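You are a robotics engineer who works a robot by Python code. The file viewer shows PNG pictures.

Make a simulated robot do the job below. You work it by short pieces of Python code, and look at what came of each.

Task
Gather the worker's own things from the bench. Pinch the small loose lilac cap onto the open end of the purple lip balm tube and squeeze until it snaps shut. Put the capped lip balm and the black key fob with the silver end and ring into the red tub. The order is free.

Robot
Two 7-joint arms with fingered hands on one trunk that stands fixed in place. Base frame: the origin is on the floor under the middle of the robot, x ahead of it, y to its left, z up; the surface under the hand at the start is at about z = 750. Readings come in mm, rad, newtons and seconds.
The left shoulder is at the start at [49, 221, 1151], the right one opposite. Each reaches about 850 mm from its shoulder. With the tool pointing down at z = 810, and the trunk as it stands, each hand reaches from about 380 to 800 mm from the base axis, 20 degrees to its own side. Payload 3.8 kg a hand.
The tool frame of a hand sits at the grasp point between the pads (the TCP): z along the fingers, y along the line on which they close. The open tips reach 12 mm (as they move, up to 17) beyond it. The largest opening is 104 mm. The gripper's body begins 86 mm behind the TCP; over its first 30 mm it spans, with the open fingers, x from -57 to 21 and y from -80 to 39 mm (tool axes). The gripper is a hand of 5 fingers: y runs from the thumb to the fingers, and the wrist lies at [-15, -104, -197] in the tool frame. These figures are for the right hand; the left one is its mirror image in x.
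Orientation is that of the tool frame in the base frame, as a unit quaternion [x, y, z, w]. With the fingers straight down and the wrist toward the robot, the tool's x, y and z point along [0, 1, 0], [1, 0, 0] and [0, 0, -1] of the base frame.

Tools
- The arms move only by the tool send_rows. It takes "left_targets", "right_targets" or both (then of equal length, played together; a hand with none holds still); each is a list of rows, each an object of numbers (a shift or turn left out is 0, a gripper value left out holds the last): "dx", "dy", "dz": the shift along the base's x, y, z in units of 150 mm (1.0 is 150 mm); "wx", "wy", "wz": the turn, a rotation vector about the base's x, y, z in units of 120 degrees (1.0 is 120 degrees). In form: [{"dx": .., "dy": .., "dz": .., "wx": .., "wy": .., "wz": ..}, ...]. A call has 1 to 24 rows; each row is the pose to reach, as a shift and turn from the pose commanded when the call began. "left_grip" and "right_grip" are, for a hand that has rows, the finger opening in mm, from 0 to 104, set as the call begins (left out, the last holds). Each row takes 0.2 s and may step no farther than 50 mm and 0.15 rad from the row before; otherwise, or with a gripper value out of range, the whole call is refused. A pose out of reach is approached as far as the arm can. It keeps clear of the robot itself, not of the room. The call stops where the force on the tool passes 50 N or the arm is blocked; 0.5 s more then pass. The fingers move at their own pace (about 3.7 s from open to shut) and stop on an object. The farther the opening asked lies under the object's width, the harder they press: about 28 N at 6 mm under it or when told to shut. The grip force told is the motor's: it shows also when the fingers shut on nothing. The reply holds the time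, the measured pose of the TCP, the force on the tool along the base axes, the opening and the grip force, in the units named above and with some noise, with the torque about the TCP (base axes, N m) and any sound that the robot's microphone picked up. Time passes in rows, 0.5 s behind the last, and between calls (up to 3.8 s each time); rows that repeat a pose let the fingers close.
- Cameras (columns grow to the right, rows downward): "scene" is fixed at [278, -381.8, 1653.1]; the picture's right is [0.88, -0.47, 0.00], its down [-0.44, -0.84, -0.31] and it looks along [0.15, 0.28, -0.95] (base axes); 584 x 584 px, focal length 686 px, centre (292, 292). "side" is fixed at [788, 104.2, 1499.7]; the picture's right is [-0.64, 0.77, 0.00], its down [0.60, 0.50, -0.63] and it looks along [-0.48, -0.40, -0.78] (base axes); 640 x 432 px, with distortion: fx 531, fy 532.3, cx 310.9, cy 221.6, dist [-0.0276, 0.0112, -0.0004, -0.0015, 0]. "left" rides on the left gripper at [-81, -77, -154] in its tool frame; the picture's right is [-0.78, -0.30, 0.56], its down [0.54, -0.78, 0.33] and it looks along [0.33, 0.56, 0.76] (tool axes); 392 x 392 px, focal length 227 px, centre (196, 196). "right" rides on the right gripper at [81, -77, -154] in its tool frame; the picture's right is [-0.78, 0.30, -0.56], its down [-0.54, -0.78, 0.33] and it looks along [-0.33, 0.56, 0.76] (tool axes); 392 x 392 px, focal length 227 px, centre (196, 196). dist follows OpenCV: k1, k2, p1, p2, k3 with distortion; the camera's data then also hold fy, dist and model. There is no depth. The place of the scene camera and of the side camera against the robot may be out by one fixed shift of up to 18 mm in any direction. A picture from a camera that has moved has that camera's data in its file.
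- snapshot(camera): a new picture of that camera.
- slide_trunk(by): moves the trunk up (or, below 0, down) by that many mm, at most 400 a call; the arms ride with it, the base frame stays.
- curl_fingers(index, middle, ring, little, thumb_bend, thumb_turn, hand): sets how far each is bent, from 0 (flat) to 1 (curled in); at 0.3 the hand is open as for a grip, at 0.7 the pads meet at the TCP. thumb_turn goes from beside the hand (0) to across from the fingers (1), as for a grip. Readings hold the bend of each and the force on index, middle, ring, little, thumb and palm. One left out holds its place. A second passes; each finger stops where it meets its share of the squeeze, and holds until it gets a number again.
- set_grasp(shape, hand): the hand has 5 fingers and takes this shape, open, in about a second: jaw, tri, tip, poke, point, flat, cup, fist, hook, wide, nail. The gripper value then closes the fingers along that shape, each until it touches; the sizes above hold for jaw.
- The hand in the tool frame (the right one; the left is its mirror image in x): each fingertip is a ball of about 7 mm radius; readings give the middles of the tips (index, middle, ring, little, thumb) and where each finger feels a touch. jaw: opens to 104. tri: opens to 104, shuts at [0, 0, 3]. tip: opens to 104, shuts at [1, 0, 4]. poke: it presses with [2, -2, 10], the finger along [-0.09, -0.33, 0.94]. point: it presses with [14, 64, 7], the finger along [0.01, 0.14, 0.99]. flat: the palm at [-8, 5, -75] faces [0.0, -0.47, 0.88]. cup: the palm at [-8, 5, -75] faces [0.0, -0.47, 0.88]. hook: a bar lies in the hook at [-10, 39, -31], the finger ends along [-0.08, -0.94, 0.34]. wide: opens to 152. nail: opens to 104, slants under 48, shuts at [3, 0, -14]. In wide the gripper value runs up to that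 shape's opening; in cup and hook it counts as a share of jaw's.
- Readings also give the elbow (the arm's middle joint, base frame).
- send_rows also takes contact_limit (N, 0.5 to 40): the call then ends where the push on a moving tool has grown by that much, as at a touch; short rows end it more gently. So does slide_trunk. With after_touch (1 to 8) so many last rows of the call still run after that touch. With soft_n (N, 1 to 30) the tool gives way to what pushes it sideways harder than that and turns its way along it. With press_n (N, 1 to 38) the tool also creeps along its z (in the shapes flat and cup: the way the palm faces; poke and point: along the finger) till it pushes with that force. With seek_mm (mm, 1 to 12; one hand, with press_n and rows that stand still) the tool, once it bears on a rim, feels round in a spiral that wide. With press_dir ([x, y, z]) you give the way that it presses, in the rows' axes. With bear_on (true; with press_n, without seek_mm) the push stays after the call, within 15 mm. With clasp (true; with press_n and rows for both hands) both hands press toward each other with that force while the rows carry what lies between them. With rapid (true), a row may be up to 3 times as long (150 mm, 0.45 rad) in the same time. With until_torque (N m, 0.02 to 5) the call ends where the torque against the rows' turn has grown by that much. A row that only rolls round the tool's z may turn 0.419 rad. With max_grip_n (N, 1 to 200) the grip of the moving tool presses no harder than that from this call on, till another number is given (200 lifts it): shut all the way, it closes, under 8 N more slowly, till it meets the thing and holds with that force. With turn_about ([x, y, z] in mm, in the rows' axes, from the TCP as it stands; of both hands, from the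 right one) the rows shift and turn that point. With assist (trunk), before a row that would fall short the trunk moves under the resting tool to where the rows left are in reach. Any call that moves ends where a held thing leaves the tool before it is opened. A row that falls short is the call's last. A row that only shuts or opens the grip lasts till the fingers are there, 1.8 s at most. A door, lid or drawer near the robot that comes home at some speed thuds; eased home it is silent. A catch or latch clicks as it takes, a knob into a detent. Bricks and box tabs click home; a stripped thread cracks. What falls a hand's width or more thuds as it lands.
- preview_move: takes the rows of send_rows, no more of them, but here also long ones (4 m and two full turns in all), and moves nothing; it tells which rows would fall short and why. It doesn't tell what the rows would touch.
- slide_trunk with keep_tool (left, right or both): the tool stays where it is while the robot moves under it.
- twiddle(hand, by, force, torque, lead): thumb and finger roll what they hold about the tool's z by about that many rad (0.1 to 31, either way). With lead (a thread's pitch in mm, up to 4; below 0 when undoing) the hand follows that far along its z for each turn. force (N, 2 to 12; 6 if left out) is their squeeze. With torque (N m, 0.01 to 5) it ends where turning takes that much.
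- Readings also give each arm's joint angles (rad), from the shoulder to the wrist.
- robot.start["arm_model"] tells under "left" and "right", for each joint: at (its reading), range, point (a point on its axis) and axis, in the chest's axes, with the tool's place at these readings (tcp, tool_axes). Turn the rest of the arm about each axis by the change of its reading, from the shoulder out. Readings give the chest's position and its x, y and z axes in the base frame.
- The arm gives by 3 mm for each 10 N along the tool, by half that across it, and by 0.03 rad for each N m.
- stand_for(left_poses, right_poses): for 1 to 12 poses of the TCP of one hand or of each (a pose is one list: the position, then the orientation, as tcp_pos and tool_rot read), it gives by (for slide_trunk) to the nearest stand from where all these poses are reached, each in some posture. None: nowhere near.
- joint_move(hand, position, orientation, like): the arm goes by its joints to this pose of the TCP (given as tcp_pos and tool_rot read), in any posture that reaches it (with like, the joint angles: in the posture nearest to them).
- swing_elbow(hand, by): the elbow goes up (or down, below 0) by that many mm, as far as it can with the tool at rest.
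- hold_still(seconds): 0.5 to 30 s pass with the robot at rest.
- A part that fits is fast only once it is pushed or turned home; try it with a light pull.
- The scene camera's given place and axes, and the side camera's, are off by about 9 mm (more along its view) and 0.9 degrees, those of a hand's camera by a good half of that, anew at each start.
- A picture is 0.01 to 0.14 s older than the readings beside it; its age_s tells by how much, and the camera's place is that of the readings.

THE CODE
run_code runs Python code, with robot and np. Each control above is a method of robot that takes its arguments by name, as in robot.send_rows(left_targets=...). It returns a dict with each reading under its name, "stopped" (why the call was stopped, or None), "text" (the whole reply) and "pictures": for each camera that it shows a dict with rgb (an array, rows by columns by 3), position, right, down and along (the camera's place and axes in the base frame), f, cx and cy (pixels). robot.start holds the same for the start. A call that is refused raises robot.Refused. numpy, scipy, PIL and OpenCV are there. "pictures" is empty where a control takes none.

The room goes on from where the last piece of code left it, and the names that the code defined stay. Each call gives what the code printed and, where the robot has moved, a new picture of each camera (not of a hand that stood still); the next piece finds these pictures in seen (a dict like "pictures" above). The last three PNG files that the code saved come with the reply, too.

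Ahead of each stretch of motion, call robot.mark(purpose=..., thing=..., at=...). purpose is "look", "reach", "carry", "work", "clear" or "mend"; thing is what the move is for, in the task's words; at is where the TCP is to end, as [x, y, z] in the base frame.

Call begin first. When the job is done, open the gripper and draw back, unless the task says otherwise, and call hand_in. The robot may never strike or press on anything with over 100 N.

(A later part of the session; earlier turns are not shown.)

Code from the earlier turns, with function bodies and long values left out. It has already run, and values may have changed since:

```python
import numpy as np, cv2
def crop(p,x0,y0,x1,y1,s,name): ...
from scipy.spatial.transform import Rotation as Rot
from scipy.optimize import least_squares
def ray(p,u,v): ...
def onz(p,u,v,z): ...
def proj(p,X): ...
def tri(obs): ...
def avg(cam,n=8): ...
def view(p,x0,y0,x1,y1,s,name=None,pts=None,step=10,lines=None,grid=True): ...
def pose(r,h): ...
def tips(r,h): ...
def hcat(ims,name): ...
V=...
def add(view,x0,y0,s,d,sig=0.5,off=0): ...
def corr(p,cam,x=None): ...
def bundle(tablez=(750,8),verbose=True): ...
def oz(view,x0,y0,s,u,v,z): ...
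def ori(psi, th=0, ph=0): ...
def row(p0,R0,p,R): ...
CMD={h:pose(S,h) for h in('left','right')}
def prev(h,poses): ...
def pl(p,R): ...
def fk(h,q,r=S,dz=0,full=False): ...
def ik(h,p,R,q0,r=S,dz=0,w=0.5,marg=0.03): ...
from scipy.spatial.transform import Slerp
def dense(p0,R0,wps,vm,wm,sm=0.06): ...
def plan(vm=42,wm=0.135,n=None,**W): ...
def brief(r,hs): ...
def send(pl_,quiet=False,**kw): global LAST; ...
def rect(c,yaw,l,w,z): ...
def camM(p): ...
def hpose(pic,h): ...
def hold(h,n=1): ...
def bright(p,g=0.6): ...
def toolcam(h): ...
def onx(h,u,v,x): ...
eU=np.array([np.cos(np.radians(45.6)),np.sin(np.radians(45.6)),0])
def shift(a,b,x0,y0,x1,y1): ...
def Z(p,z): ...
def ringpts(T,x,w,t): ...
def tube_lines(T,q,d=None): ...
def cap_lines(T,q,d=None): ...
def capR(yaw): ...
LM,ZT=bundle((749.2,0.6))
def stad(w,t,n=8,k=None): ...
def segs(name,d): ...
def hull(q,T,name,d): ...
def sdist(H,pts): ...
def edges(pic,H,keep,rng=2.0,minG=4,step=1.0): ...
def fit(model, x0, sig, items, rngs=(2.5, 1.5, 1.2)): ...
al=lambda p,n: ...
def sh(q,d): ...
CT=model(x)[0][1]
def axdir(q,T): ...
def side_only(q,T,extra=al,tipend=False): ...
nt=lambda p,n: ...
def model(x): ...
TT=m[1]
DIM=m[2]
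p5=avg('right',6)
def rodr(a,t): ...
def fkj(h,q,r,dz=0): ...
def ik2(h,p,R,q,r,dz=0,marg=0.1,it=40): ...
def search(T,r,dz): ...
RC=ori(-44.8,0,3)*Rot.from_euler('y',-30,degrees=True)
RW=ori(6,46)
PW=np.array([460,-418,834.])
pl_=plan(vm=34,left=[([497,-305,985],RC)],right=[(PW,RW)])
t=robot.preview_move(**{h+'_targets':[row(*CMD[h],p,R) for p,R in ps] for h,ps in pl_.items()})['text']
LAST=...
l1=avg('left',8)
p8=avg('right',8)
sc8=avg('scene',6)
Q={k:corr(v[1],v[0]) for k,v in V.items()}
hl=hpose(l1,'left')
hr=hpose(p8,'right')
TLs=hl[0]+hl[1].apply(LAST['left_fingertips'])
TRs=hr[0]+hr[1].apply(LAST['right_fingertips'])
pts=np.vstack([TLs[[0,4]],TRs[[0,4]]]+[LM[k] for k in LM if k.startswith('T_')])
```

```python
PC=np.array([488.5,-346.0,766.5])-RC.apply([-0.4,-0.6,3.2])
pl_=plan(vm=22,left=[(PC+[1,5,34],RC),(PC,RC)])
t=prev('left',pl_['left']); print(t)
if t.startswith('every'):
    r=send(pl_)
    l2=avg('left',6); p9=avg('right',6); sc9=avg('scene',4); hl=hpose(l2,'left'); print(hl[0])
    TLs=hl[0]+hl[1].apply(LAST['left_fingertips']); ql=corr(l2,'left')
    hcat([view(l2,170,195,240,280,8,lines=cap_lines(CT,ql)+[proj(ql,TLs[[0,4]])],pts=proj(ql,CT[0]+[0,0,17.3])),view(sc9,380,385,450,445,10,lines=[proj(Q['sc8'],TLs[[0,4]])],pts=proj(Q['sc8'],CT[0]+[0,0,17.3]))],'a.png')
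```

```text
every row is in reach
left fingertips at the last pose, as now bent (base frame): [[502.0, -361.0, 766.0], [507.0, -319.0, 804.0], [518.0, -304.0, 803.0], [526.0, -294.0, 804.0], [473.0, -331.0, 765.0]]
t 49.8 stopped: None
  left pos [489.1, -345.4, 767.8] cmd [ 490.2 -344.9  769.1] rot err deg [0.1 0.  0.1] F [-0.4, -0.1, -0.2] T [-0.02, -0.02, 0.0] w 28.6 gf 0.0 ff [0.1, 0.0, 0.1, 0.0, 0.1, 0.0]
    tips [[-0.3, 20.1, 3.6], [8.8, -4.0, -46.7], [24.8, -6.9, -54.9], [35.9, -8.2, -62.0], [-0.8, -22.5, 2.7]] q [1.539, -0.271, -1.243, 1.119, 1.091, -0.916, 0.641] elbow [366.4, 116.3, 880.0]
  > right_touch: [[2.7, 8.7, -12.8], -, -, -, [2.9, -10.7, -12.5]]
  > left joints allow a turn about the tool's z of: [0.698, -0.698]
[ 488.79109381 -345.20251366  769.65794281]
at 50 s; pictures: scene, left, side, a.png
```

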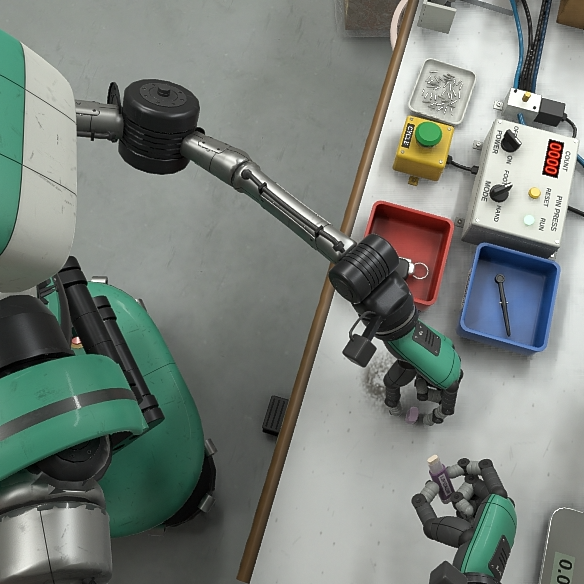

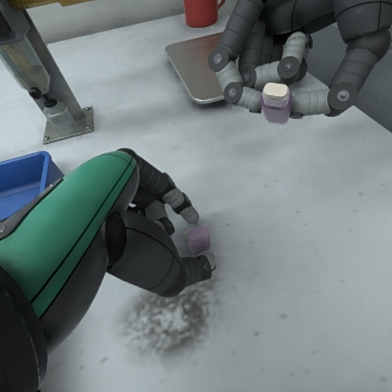

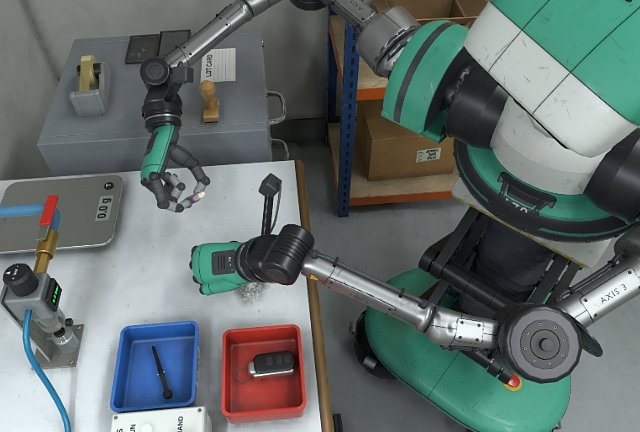

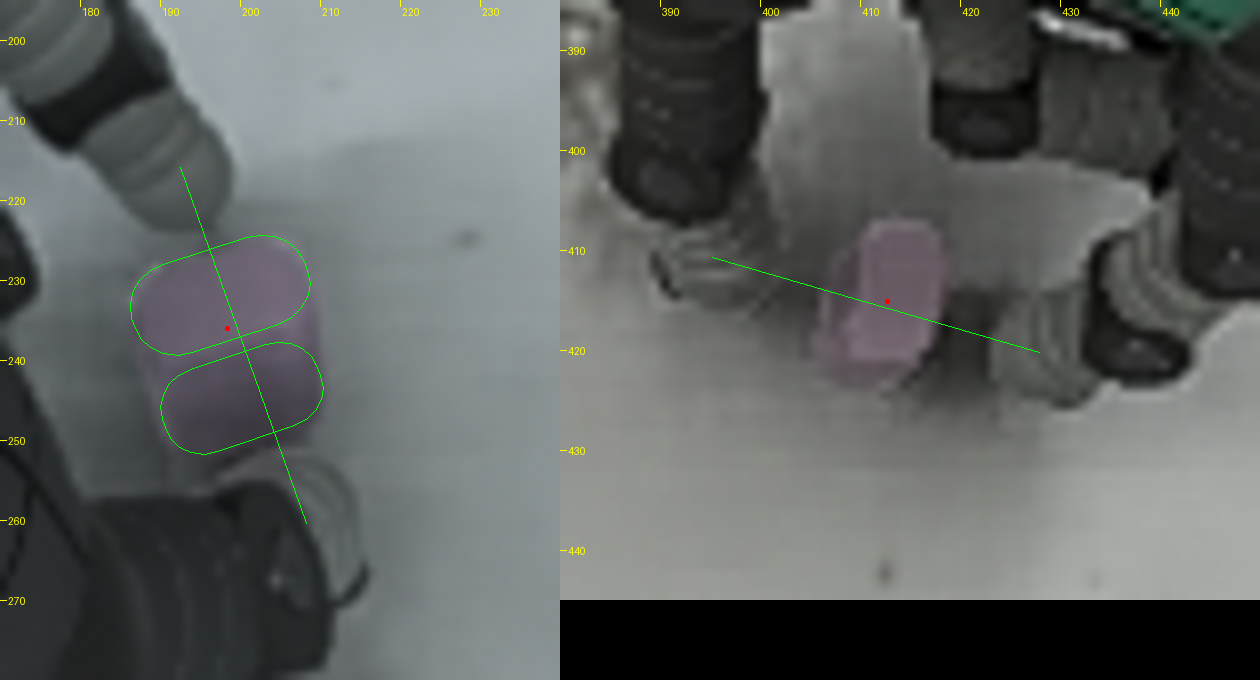

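```python
PC2=PC+0.8*eU
r=send({'left':[(PC2,RC)]*5},left_grip=0,max_grip_n=8)
l3=avg('left',6); p10=avg('right',6); sc10=avg('scene',4)
hcat([view(l3,170,195,240,280,6),view(p10,125,190,195,270,6),view(sc10,380,385,450,445,7)],'a.png')
```

```text
t 52.0 stopped: None
  left pos [489.3, -345.3, 767.6] cmd [ 490.8 -344.4  769.1] rot err deg [0.1 0.  0.1] F [0.9, 0.3, 0.2] T [0.02, 0.03, -0.01] w 9.1 gf 8.2 ff [7.3, 0.1, 0.0, 0.0, 7.4, 0.0]
    tips [[-1.5, 10.2, 3.4], [9.0, -2.7, -57.1], [25.2, -5.4, -63.9], [35.6, -6.8, -69.2], [-0.6, -11.8, 2.9]] q [1.555, -0.265, -1.265, 1.119, 1.112, -0.902, 0.648] elbow [368.3, 117.1, 882.4]
  > left_mean force: [-0.19, 0.21, 0.14]
  > left_touch: [[-1.1, 5.4, 3.5], -, -, -, [-0.8, -7.1, 2.8]]
  > right_mean force: [0.33, 0.12, -0.21]
  > right_touch: [[2.4, 9.7, -13.2], -, -, -, [3.5, -10.4, -13.1]]
  > left joints allow a turn about the tool's z of: [0.698, -0.698]
at 52 s; pictures: scene, left, side, a.png
```

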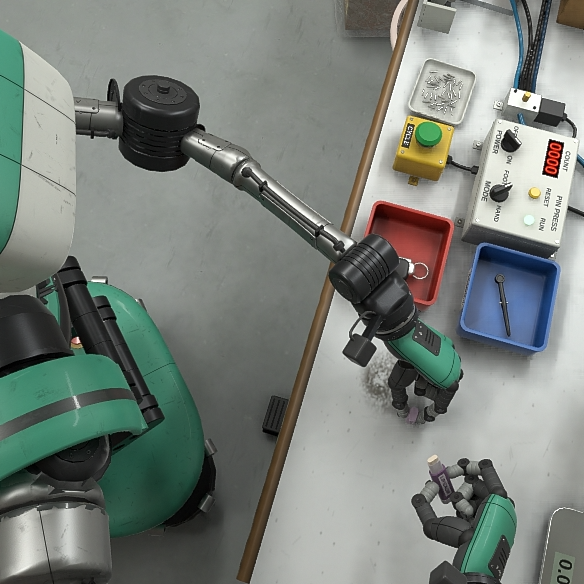

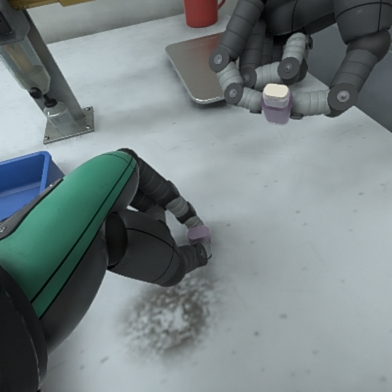

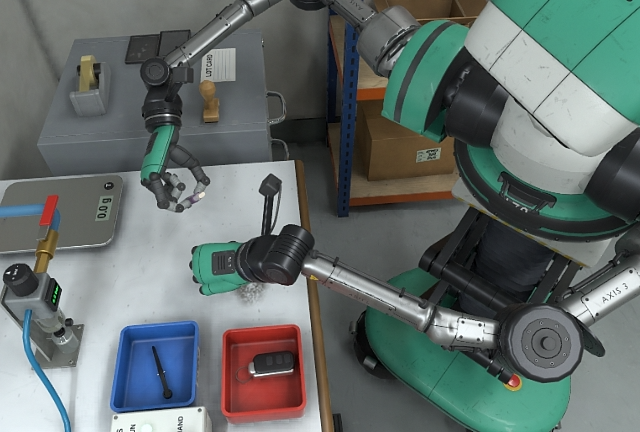

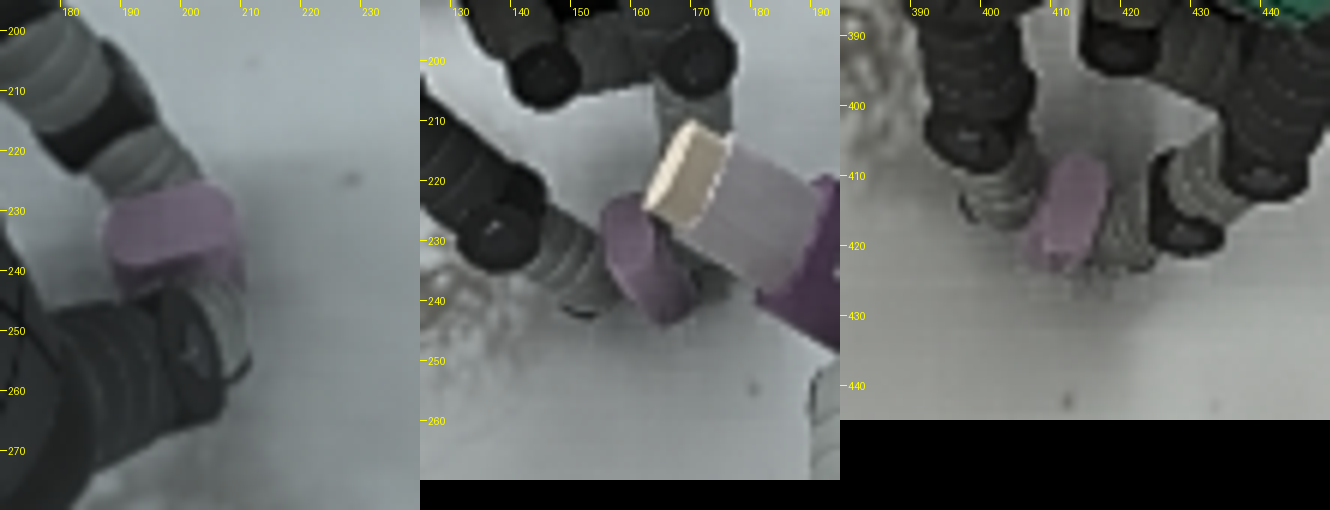

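```python
def comp(A,B): return (A[0]+A[1].apply(B[0]),A[1]*B[1])
def inv(A): return (-A[1].inv().apply(A[0]),A[1].inv())
def dl(x): return (np.array(x[:3]),Rot.from_rotvec(np.radians(x[3:6])))
def show(T): return T[0].round(2),np.degrees(T[1].as_rotvec()).round(1)
hr=hpose(p8,'right'); hl=hpose(l3,'left')
TinR0=comp(inv(hpose(p5,'right')),TT); print('at pickup',show(TinR0))
T0=comp(hr,comp(TinR0,(np.zeros(3),Rot.identity())))
# tube frame has z = label side; initial guess with the small turn seen in the hand
T0=comp(T0,dl([0,0,-0.5,0,0,0]))
ql3=corr(l3,'left')
hcat([view(p8,155,200,240,275,6,lines=tube_lines(T0,Q['r8'])),view(l1,262,128,302,168,11,lines=tube_lines(T0,Q['l1'])),view(l3,252,75,302,132,8,lines=tube_lines(T0,ql3)),view(sc8,420,450,465,510,7,lines=tube_lines(T0,Q['sc8']))],'a.png')
hcat([view(l3,252,75,302,132,14),view(sc8,420,450,465,510,14)],'b.png')
```

```text
at pickup (array([ 19.89,  -0.21, -10.66]), array([-179.8,    0.4,    0.4]))
at 52 s; pictures: a.png, b.png
```

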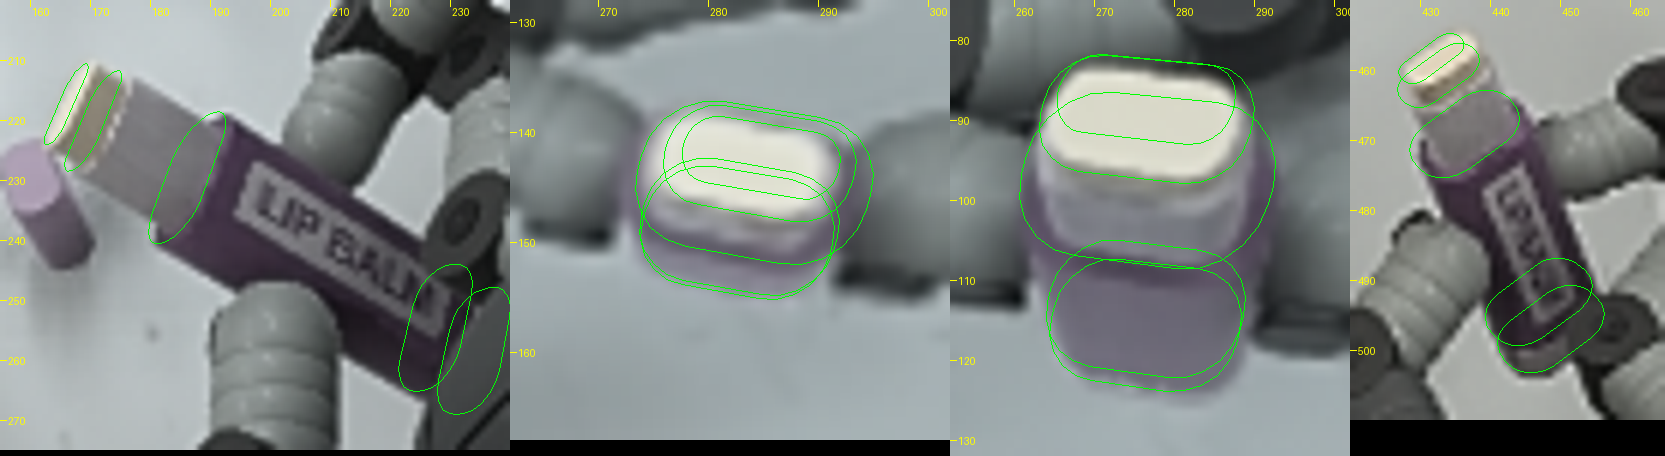

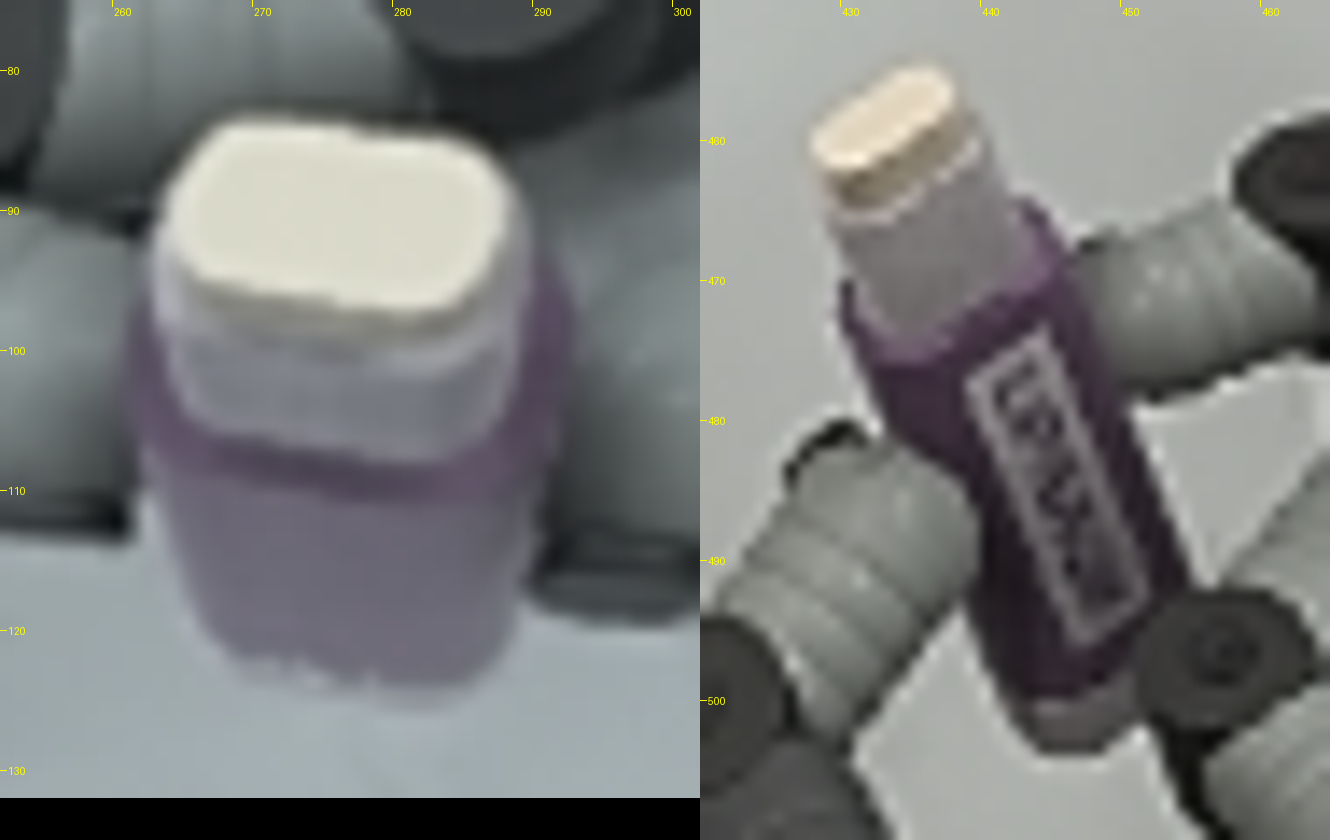

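```python
def segs(name,d):
    L=d['Ln']+d['Lm']
    return dict(cap=(0,d['Lc'],d['wc'],d['tc']),mouth=(0,0,d['wc'],d['tc']),body=(-d['Lb'],0,d['w'],d['t']),full=(-d['Lb']-d['Lk'],0,d['w'],d['t']),shoulder=(0,0,d['w'],d['t']),neck=(0,d['Ln'],d['wn'],d['tn']),balm=(d['Ln'],L,d['wm'],d['tm']),balmtop=(L,L,d['wm']-.3,d['tm']-.3),captop=(d['Lc'],d['Lc'],d['wc']-1.2,d['tc']-1.2))[name]
qr,ql1,qs=Q['r8'],Q['l1'],Q['sc8']
ar=axdir(qr,T0);as_=axdir(qs,T0)
def r_items(pic,ar,tip=True):
    it=[(pic,'label',lambda p,n:p[0]<224 or p[1]>252),(pic,'body',lambda p,n:abs(n@ar)<.25 and p[0]<224 and not(n[1]>0 and 191<p[0]<212)),(pic,'neck',lambda p,n:abs(n@ar)<.25 or n@ar<0)]
    if tip: it.append((pic,'balm',lambda p,n:abs(n@ar)<.25 and n[1]<0))
    return it
items=r_items(p8,ar)+[(l1,'balmtop',al),(l1,'full',lambda p,n:n[1]>0.5),(l3,'balmtop',al),(l3,'shoulder',lambda p,n:n[1]>-0.1),(l3,'body',lambda p,n:p[1]>110 and not(n[0]>.7 and p[1]<119)),(l3,'neck',lambda p,n:p[1]>96),
       (sc8,'label',al),(sc8,'body',lambda p,n:abs(n@as_)<.25 and p[1]<498 and not(n[0]<0 and 480<p[1]<493) and not(n[0]>0 and p[1]>491)),(sc8,'neck',lambda p,n:abs(n@as_)<.25),(sc8,'balmtop',al)]
vi=[0]*4+[1]*2+[2]*4+[3]*4; qq=[qr,ql1,ql3,qs]
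keys=['w','t','ll','lw','wn','tn','wm','tm','Lm','k','lx']
def model(x):
    d=dict(DIM,**dict(zip(keys,x[6:17])));DIM['k']=d['k'];T=comp(T0,dl(x))
    return [(sh(qq[i],x[17+2*i:19+2*i]),T,d) for i in vi]
x0=[-0.7,0,-0.3,0,0,0,18.6,12,34.2,8.2,14.6,8.2,12,5.8,4,0.85,-21.5]+[0,0,-1,0,0,1,0,0]
x,s_,E,rms=fit(model,x0,np.array([2,2,2,5,5,5]+[.5,.8,.5,.5,1,1,1,1,1,.15,.5]+[.05,.05,1,1,1.5,1.5,.8,.8]),items,rngs=(1.5,1.0,1.0))
print(x.round(2),'\n',s_.round(2),rms)
M=model(x);DIM=M[0][2];TW=M[0][1];TinR=comp(inv(hr),TW);print(show(comp(TinR,dl([0,0,0,180,0,0]))))
def EE(i): return np.vstack([e for e,j in zip(E,vi) if j==i])
hcat([view(p8,155,200,240,275,6,lines=tube_lines(TW,M[0][0]),pts=EE(0)),view(l1,262,128,302,168,11,lines=tube_lines(TW,M[4][0]),pts=EE(1)),view(l3,252,75,302,132,8,lines=tube_lines(TW,M[6][0]),pts=EE(2)),view(sc8,420,450,465,510,7,lines=tube_lines(TW,M[10][0]),pts=EE(3))],'a.png')
CinL=RC.inv()*capR(45.2); qL=np.array(LAST['left_joint angles']); qR=np.array(LAST['right_joint angles'])
for x in search(np.array([475,-320,850.]),LAST,0)[:14]: print(*x)
```

```text
[ -1.29   0.13   0.41  -1.48   0.91  -1.07  18.85  11.67  34.03   8.27  14.63   8.01  12.78   6.45   4.9    0.89 -20.66   0.01   0.    -1.38   0.87  -0.12   2.95   0.94
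  -0.01] 
 [0.23 0.21 0.41 0.39 0.18 0.1  0.18 0.17 0.23 0.08 0.14 0.2  0.14 0.07 0.25 0.04 0.18 0.05 0.05 0.39 0.42 0.52 0.71 0.07 0.24] 0.2482622133339406
(array([ 18.59,  -0.34, -10.56]), array([-1.3, -0.7,  0.8]))
30 15 60 -30 0 [ 1.1  1.2 -0.6  1.3  2.3 -1.7 -0.1] [ 1.4  0.  -1.2  1.6  1.  -0.5  0.7] [ 533. -524.  909.] [456. -95. 927.]
30 45 60 0 0 [ 1.1  1.2 -0.8  1.3  2.5 -1.7 -0.4] [ 1.5  0.  -1.3  1.7  0.6 -0.7  0.9] [ 535. -527.  896.] [ 422. -109.  947.]
33 30 60 -30 0 [ 1.6  1.1 -1.3  1.1  2.5 -1.9 -0.3] [ 1.3  0.  -1.2  1.8  0.3 -0.7  1.3] [ 583. -503.  909.] [ 399. -108.  927.]
34 0 60 -30 0 [ 1.   1.5 -0.7  1.5  2.6 -1.4 -0.1] [ 1.4 -0.1 -1.1  1.4  1.6 -0.7  0. ] [ 478. -532.  909.] [515. -98. 927.]
34 30 60 0 0 [ 1.2  1.5 -1.   1.5  2.7 -1.3 -0.4] [ 1.5  0.  -1.2  1.5  1.3 -0.6  0.2] [ 479. -536.  896.] [ 478. -103.  947.]
42 -15 60 -30 0 [ 1.4  1.7 -1.3  1.8  2.7 -1.1 -0.1] [ 1.4 -0.2 -0.9  1.   1.9 -1.  -0.4] [ 423. -526.  909.] [ 571. -116.  927.]
42 15 60 0 0 [ 2.2  1.7 -2.   1.7  2.7 -1.  -0.3] [ 1.4 -0.1 -1.   1.2  1.7 -0.9 -0.4] [ 423. -529.  896.] [ 535. -111.  947.]
45 45 45 0 0 [ 1.1  1.3 -0.7  1.4  2.3 -1.6 -0.4] [ 1.3  0.1 -1.2  1.8  0.3 -0.4  0.9] [ 522. -514.  943.] [409. -96. 896.]
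47 30 45 0 0 [ 1.1  1.6 -0.8  1.6  2.5 -1.2 -0.4] [ 1.5  0.1 -1.4  1.6  1.6 -0.2 -0.1] [ 470. -520.  943.] [469. -86. 896.]
54 0 60 0 0 [ 1.9  1.9 -1.8  2.   2.7 -0.7 -0.2] [ 1.6 -0.3 -1.   0.8  2.  -1.2 -0.8] [ 371. -509.  896.] [ 586. -133.  947.]
54 15 45 0 0 [ 1.1  1.8 -0.9  1.8  2.7 -0.9 -0.4] [ 1.3 -0.1 -1.   1.3  1.9 -0.7 -0.7] [ 418. -512.  943.] [530. -93. 896.]
63 0 45 0 0 [ 1.2  1.9 -1.1  2.   2.7 -0.6 -0.2] [ 1.4 -0.3 -0.8  0.9  2.  -1.2 -1. ] [ 371. -491.  943.] [ 587. -115.  896.]
63 30 45 30 0 [ 2.3  1.9 -2.1  1.9  2.7 -0.7 -0.6] [ 1.4 -0.1 -1.   1.3  1.8 -0.9 -0.9] [ 374. -512.  888.] [ 530. -109.  946.]
67 45 30 30 0 [ 2.3  1.7 -2.   1.8  2.7 -0.9 -0.9] [ 1.9  0.1 -1.7  1.6  1.3  0.1  0.1] [ 417. -522.  917.] [459. -88. 903.]
at 52 s; pictures: a.png
```

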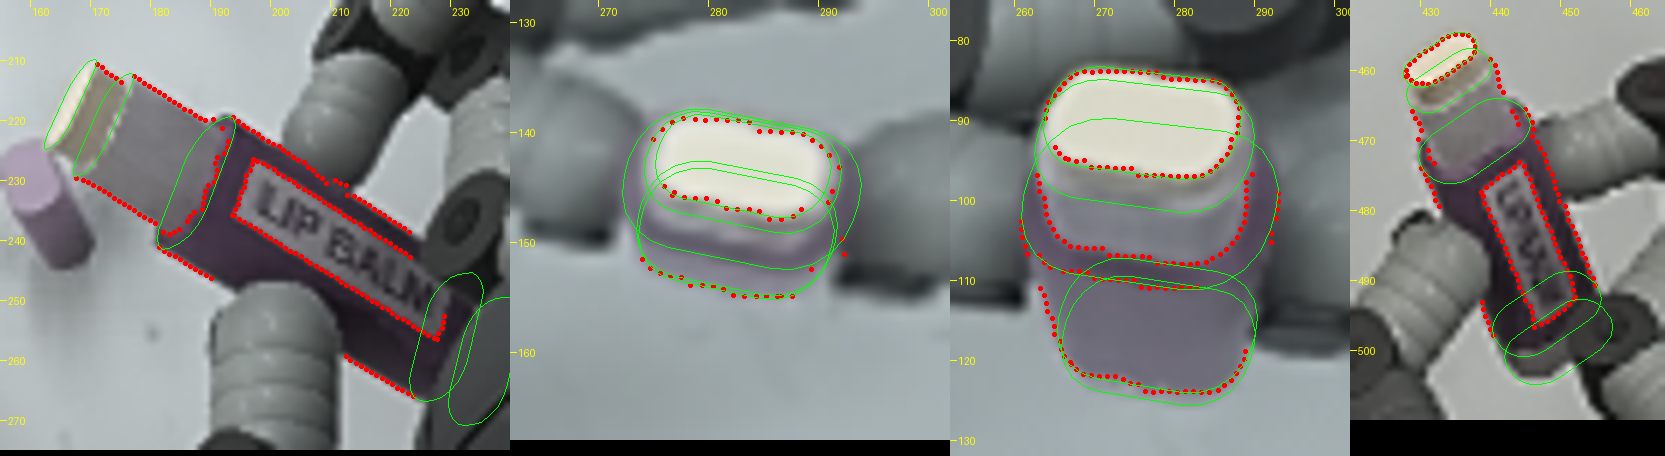

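```python
ql2=corr(l2,'left'); DIM.update(wc=18.7,tc=11.3)
items=[(l2,'cap',lambda p,n:not(p[1]>249 and p[0]>196) and not(p[1]<227 and p[0]<198)),(l2,'captop',lambda p,n:n[1]>0.6)]
def model(x): return [(ql2,(CT[0]+[x[0],x[1],0],capR(x[2])),dict(DIM,wc=x[3],tc=x[4]))]*2
x,s_,E,rms=fit(model,[0,0,45.2,18.7,11.3],np.array([2,2,1.5,.4,.5]),items,rngs=(1.5,1,1)); print(x.round(2),s_.round(2),rms)
C2=model(x)[0][1]; DIM.update(wc=x[3],tc=x[4]); CinL=comp(inv(hpose(l2,'left')),C2); print(show(CinL))
print('top shift',shift(l2,l3,187,228,211,241))
print('touch in cap frame',inv(CinL)[0]+inv(CinL)[1].apply([[-1.1,5.4,3.5],[-0.8,-7.1,2.8]]))
RM=ori(12,52); TIP=np.array([472,-335,858.]); LT=DIM['Ln']+DIM['Lm']
PM=TIP-RM.apply(TinR[0]+TinR[1].apply([LT,0,0]))
FL=min([dl([0,0,0,f,0,0]) for f in(0,180)],key=lambda F:(RM*TinR[1]*F[1]*CinL[1].inv()*RC.inv()).magnitude())
def leftfor(Rp,d): return comp(comp(comp(comp(Rp,TinR),dl([d,0,0,0,0,0])),FL),inv(CinL))
LP=leftfor((PM,RM),LT+30); print(PM,show(LP),show(FL))
a=plan(vm=20,n=12,left=[(PC2+[0,1,35],RC),(PC2+[-10,30,95],Slerp([0,1],Rot.concatenate([RC,LP[1]]))(0.5)),LP])
b=plan(vm=20,n=7,right=[(PM,RM)])
pl_={'left':a['left']+[a['left'][-1]],'right':[CMD['right']]*6+b['right']}
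for (p,_),(p2_,R_) in zip(pl_['left'],pl_['right']): print((R_.inv().apply(p-p2_)).round(),end=' ')
t=robot.preview_move(**{h+'_targets':[row(*CMD[h],p,R) for p,R in ps] for h,ps in pl_.items()})['text']; print(t)
```

```text
[-0.59  1.18 46.35 18.73 11.43] [0.12 0.13 1.59 0.16 0.35] 0.3161396906847377
(array([ 9.61, -1.93, 17.99]), array([ 55.8,  92. , -91.1]))
top shift (array([ 0.63, -0.65]), 0.852)
touch in cap frame [[18.2573895  -2.17774241 -6.34884711]
 [18.0655364  -1.32181488  6.14357381]]
[ 475.22982308 -349.89368374  821.69869506] (array([ 466.89, -304.58,  897.95]), array([134.3,  -2.8, -30.3])) (array([0, 0, 0]), array([180.,   0.,   0.]))
[ 8. 38. 90.] [20. 38. 80.] [33. 38. 71.] [47. 36. 66.] [62. 35. 61.] [77. 33. 56.] [87. 30. 47.] [88. 25. 35.] [89. 19. 23.] [91. 13. 11.] [92.  7.  1.] [90.  3. -7.] [ 88.   1. -11.] every row is in reach
left fingertips at the last pose, as now bent (base frame): [[464.0, -315.0, 902.0], [496.0, -268.0, 929.0], [513.0, -264.0, 926.0], [525.0, -262.0, 926.0], [463.0, -298.0, 887.0]]
right fingertips at the last pose, as now bent (base frame): [[490.0, -357.0, 832.0], [483.0, -401.0, 850.0], [484.0, -417.0, 841.0], [485.0, -429.0, 836.0], [462.0, -364.0, 833.0]]
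at 52 s; pictures: scene, side
```

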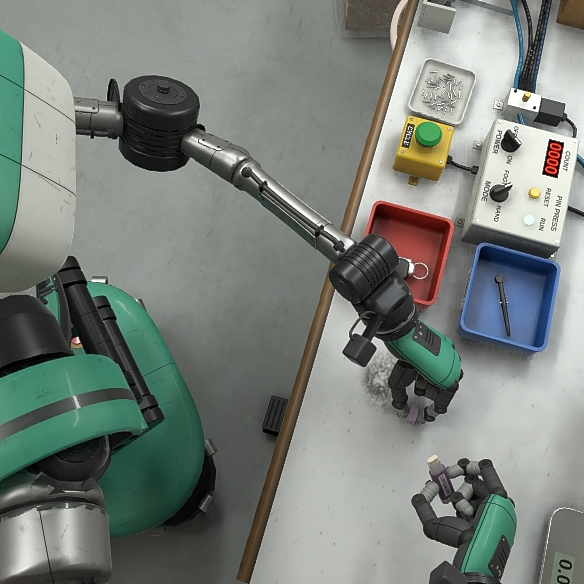

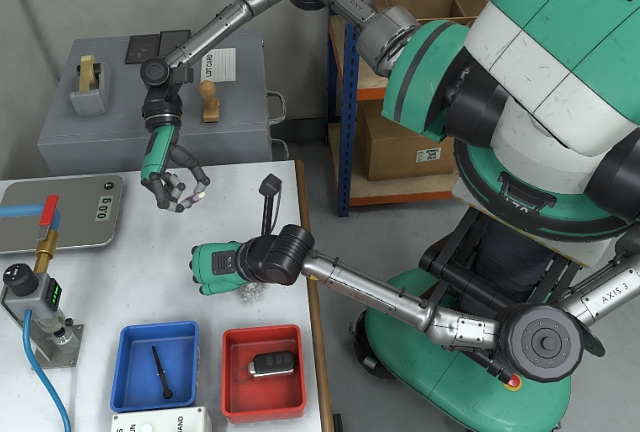

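```python
robot.mark(purpose='carry',thing='lilac cap',at=[float(v) for v in LP[0]])
r=send(pl_)
def look():
    o=dict(l=avg('left',8),r=avg('right',8),sc=avg('scene',6),sd=avg('side',4),rd=LAST)
    o['ql'],o['qr'],o['qsc'],o['qsd']=corr(o['l'],'left'),corr(o['r'],'right'),corr(o['sc'],'scene'),corr(o['sd'],'side')
    o['hl'],o['hr']=hpose(o['l'],'left'),hpose(o['r'],'right'); return o
def around(pic,q,X,hw,s,**k):
    u,v=proj(q,X).round().astype(int); return view(pic,u-hw,v-hw,u+hw,v+hw,s,**k)
def rel(Tw,Cw): return show(comp(comp(inv(Tw),Cw),FL))
o1=look(); Tw=comp(o1['hr'],TinR); Cw=comp(o1['hl'],CinL); print('rel',rel(Tw,Cw)); print('by readings',rel(comp(pose(LAST,'right'),TinR),comp(pose(LAST,'left'),CinL)))
X=Tw[0]+Tw[1].apply([25,0,0])
def ov(o,c,hw,s,X,Tw,Cw,lines=True,**k): return around(o[c],o['q'+c],X,hw,s,lines=(tube_lines(Tw,o['q'+c])+cap_lines(Cw,o['q'+c])) if lines else None,**k)
ov(o1,'r',70,8,X,Tw,Cw).save('a.png')
hcat([ov(o1,'l',40,8,X,Tw,Cw),ov(o1,'l',40,8,X,Tw,Cw,False)],'b.png')
hcat([ov(o1,'sc',45,8,X,Tw,Cw),ov(o1,'sd',40,8,X,Tw,Cw)],'c.png')
```

```text
t 55.2 stopped: None
  left pos [466.0, -305.0, 897.0] cmd [ 466.9 -304.6  897.9] rot err deg [-0.3  0.1 -0.1] F [0.9, -0.1, 0.0] T [0.02, -0.01, 0.03] w 8.3 gf 7.6 ff [7.3, 0.0, 0.0, 0.0, 7.4, 0.0]
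    tips [[-1.5, 10.2, 3.4], [9.5, -2.5, -58.6], [25.2, -3.2, -65.0], [36.7, -5.3, -69.4], [-2.1, -12.4, 3.2]] q [1.569, -0.052, -1.157, 1.23, 2.175, -0.768, -0.691] elbow [387.2, 178.7, 881.3]
  right pos [474.9, -352.1, 821.1] cmd [ 475.2 -349.9  821.7] rot err deg [-0.1 -0.2 -0.3] F [-0.2, -0.2, -0.3] T [-0.01, 0.0, 0.03] w 13.3 gf 4.9 ff [6.3, 0.0, 0.0, 0.0, 5.9, 0.0]
    tips [[2.6, 13.0, -14.0], [-8.7, -3.0, -56.6], [-24.4, -5.4, -63.6], [-37.2, -5.7, -69.5], [1.8, -15.8, -14.9]] q [1.241, 1.805, -1.119, 1.806, 2.784, -0.939, -0.396] elbow [87.5, -510.4, 1016.2]
  > left_touch: [[-2.2, 4.8, 3.6], -, -, -, [-1.2, -7.5, 2.8]]
  > right_touch: [[3.1, 8.1, -13.7], -, -, -, [1.7, -10.2, -12.8]]
  > left joints allow a turn about the tool's z of: [0.698, -1.92]
  > right joints allow a turn about the tool's z of: [2.967, -0.175]
rel (array([50.88, -0.12, -3.82]), array([ 0.4, -0.1, -0.1]))
by readings (array([50.26,  0.25, -1.39]), array([ 0.3,  0.1, -0.2]))
at 55 s; pictures: scene, right, left, side, a.png, b.png, c.png
```

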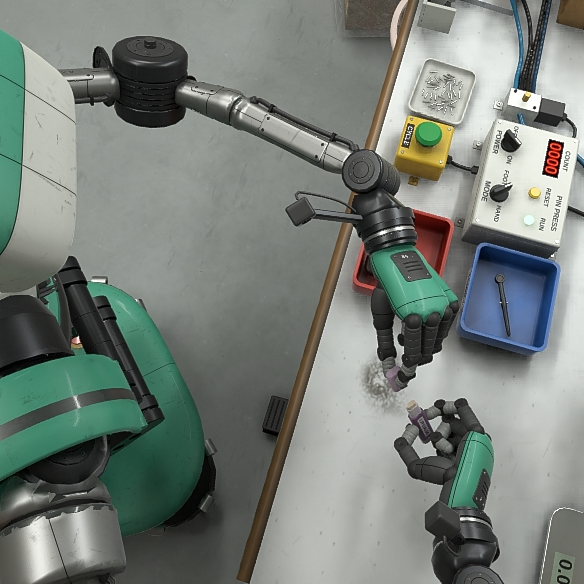

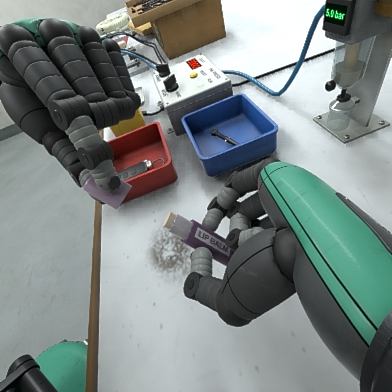

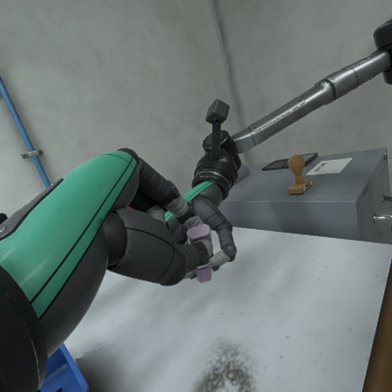

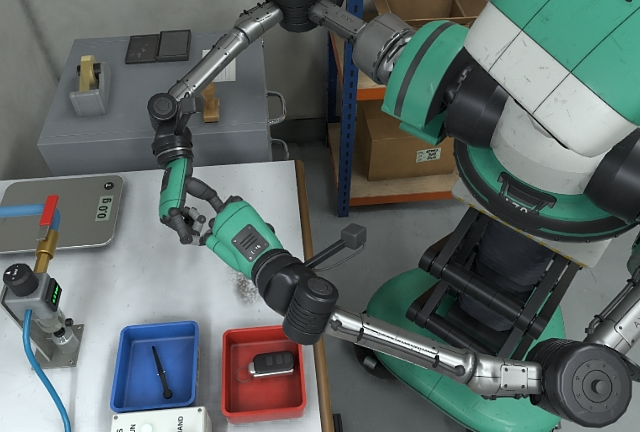

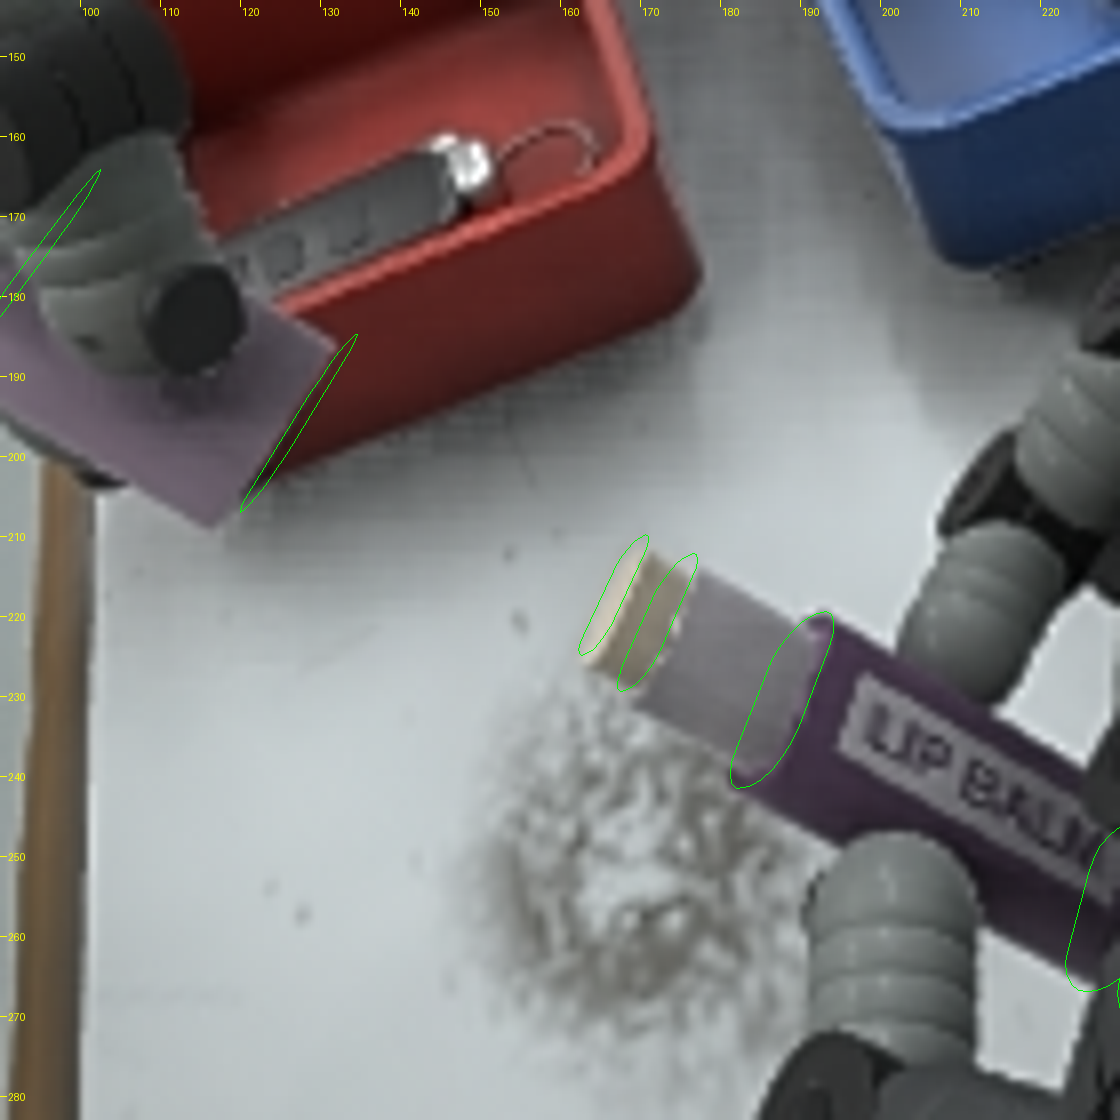

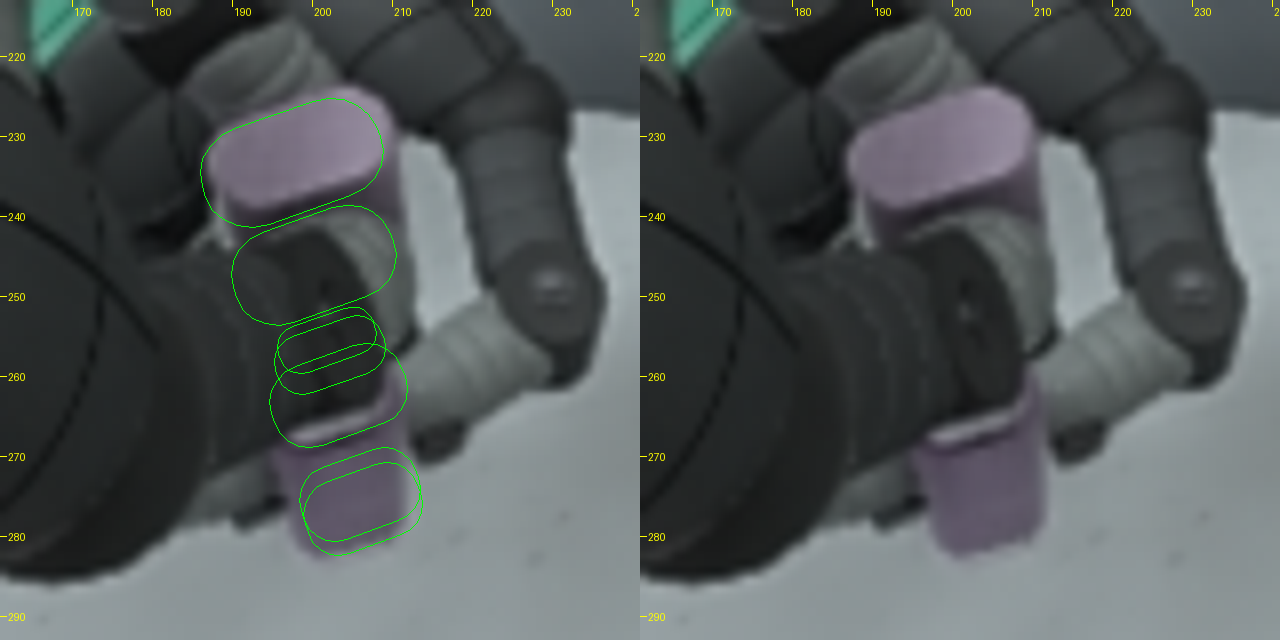

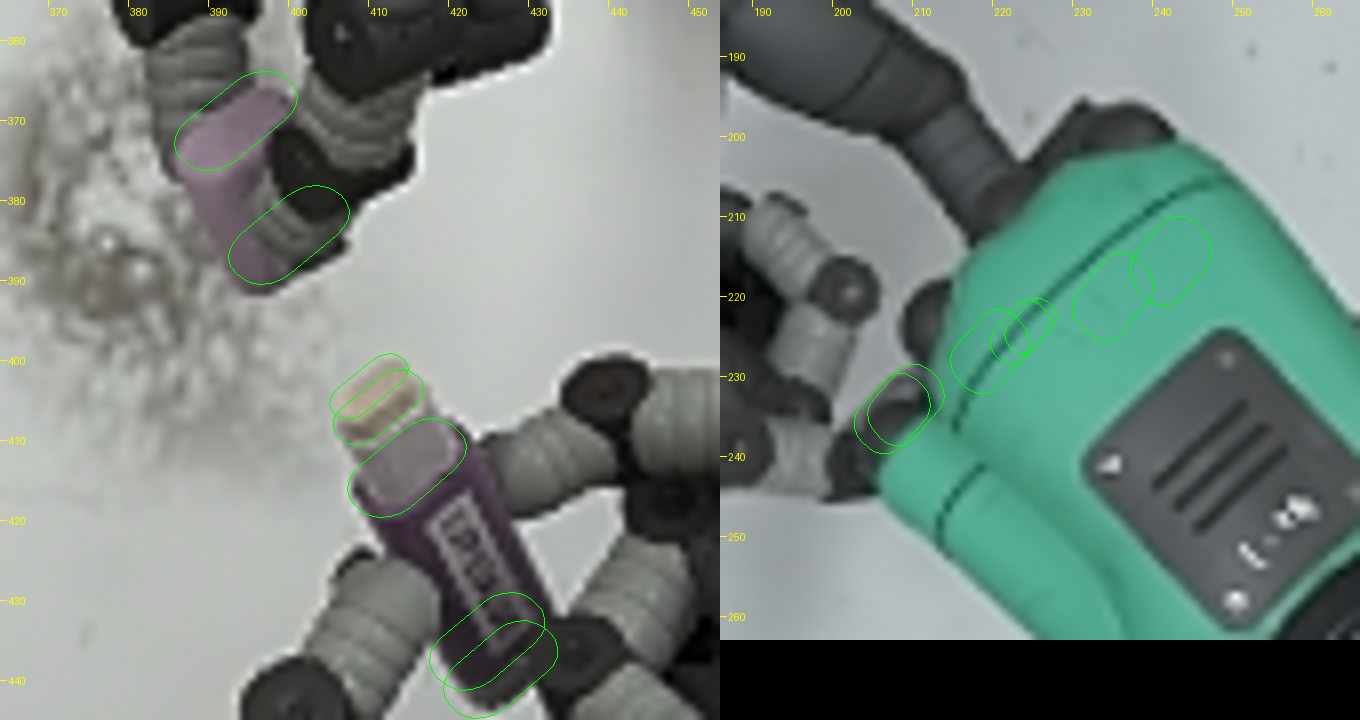

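```python
def mv(q,d): q=dict(q);q['position']=q['position']+d;return q
def joint(o,Tw,Cw,its,coarse=None,sigT=(2,2,2,3,3,3),sigC=(4,4,4,4,4,4)):
    # its: (cam, 'T'/'C', name, keep)
    def st(x): return dict(r=o['qr'],l=mv(o['ql'],x[12:15]),sc=mv(o['qsc'],x[15:18]),sd=mv(o['qsd'],x[18:21])),dict(T=comp(Tw,dl(x[:6])),C=comp(Cw,dl(x[6:12])))
    sig=np.array(list(sigT)+list(sigC)+[2]*9,float);x0=np.zeros(21)
    if coarse:
        def f(x):
            q,B=st(x);q0,B0=st(np.zeros(21))
            return np.concatenate([(proj(q[c],B[b][0])-proj(q0[c],B0[b][0])-d)/0.3 for (c,b),d in coarse.items()]+[x/sig])
        x0=least_squares(f,x0).x
    def model(x):
        q,B=st(x);return [(q[c],B[b],DIM) for c,b,_,_ in its]
    x,s_,E,rms=fit(model,x0,sig,[(o[c],n,k) for c,b,n,k in its],rngs=(1.5,1.0,1.0))
    q,B=st(x);print('x',x.round(2),'\nsd',s_.round(2),'rms',round(rms,2),[len(e) for e in E]);print('cap in tube frame',rel(B['T'],B['C']))
    X=(B['T'][0]+B['C'][0])/2;ims=[]
    for c,hw,s in(('r',75,5),('l',36,9),('sc',42,8)):
        e=[e for e,it in zip(E,its) if it[0]==c]
        ims.append(around(o[c],q[c],X,hw,s,lines=tube_lines(B['T'],q[c])+cap_lines(B['C'],q[c]),pts=np.vstack(e) if e else None))
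    ims[0].save('a.png');hcat(ims[1:],'b.png')
    return B,q
ar=axdir(o1['qr'],Tw);as_=axdir(o1['qsc'],Tw)
its=[('r','T',n,k) for _,n,k in r_items(None,ar)]+[
 ('r','C','cap',lambda p,n:not(n[1]<-0.3 and 88<p[0]<123)),
 ('l','C','captop',lambda p,n:n[1]>0.5),('l','C','cap',lambda p,n:p[1]<240 or (n[0]>0.5 and p[1]<243)),
 ('l','T','body',lambda p,n:p[1]>270),('l','T','neck',lambda p,n:n[1]>0.7),
 ('sc','C','cap',lambda p,n:(n[0]<-0.3 and p[1]>378) or (n[1]>0.3 and p[0]<399)),('sc','C','captop',lambda p,n:p[0]<396),
 ('sc','T','label',al),('sc','T','body',lambda p,n:abs(n@as_)<.25 and p[1]<438 and not(n[0]<0 and 423<p[1]<434) and not(n[0]>0 and p[1]>430))]
B1,q1_=joint(o1,Tw,Cw,its,{('r','T'):(0,1),('r','C'):(-3,1.5),('l','T'):(-1.3,0),('l','C'):(1.2,-1.5),('sc','T'):(.3,0),('sc','C'):(0,1.2)})
```

```text
x [ 0.52  1.4   2.11 -0.56 -1.3   2.41  1.28 -3.42 -1.37 -0.86  0.95 -0.26 -1.75 -3.03  0.27 -3.03 -0.25  6.87  0.    0.    0.  ] 
sd [0.22 0.22 0.41 0.47 0.35 0.19 0.07 0.17 0.41 1.03 0.65 0.34 0.17 1.04 0.54 0.62 0.29 2.7  2.   2.   2.  ] rms 0.32 [86, 59, 52, 6, 81, 21, 50, 24, 12, 21, 25, 50, 31]
cap in tube frame (array([51.56, -0.24, -5.69]), array([ 0.1,  0.3, -2.2]))
at 55 s; pictures: a.png, b.png
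```

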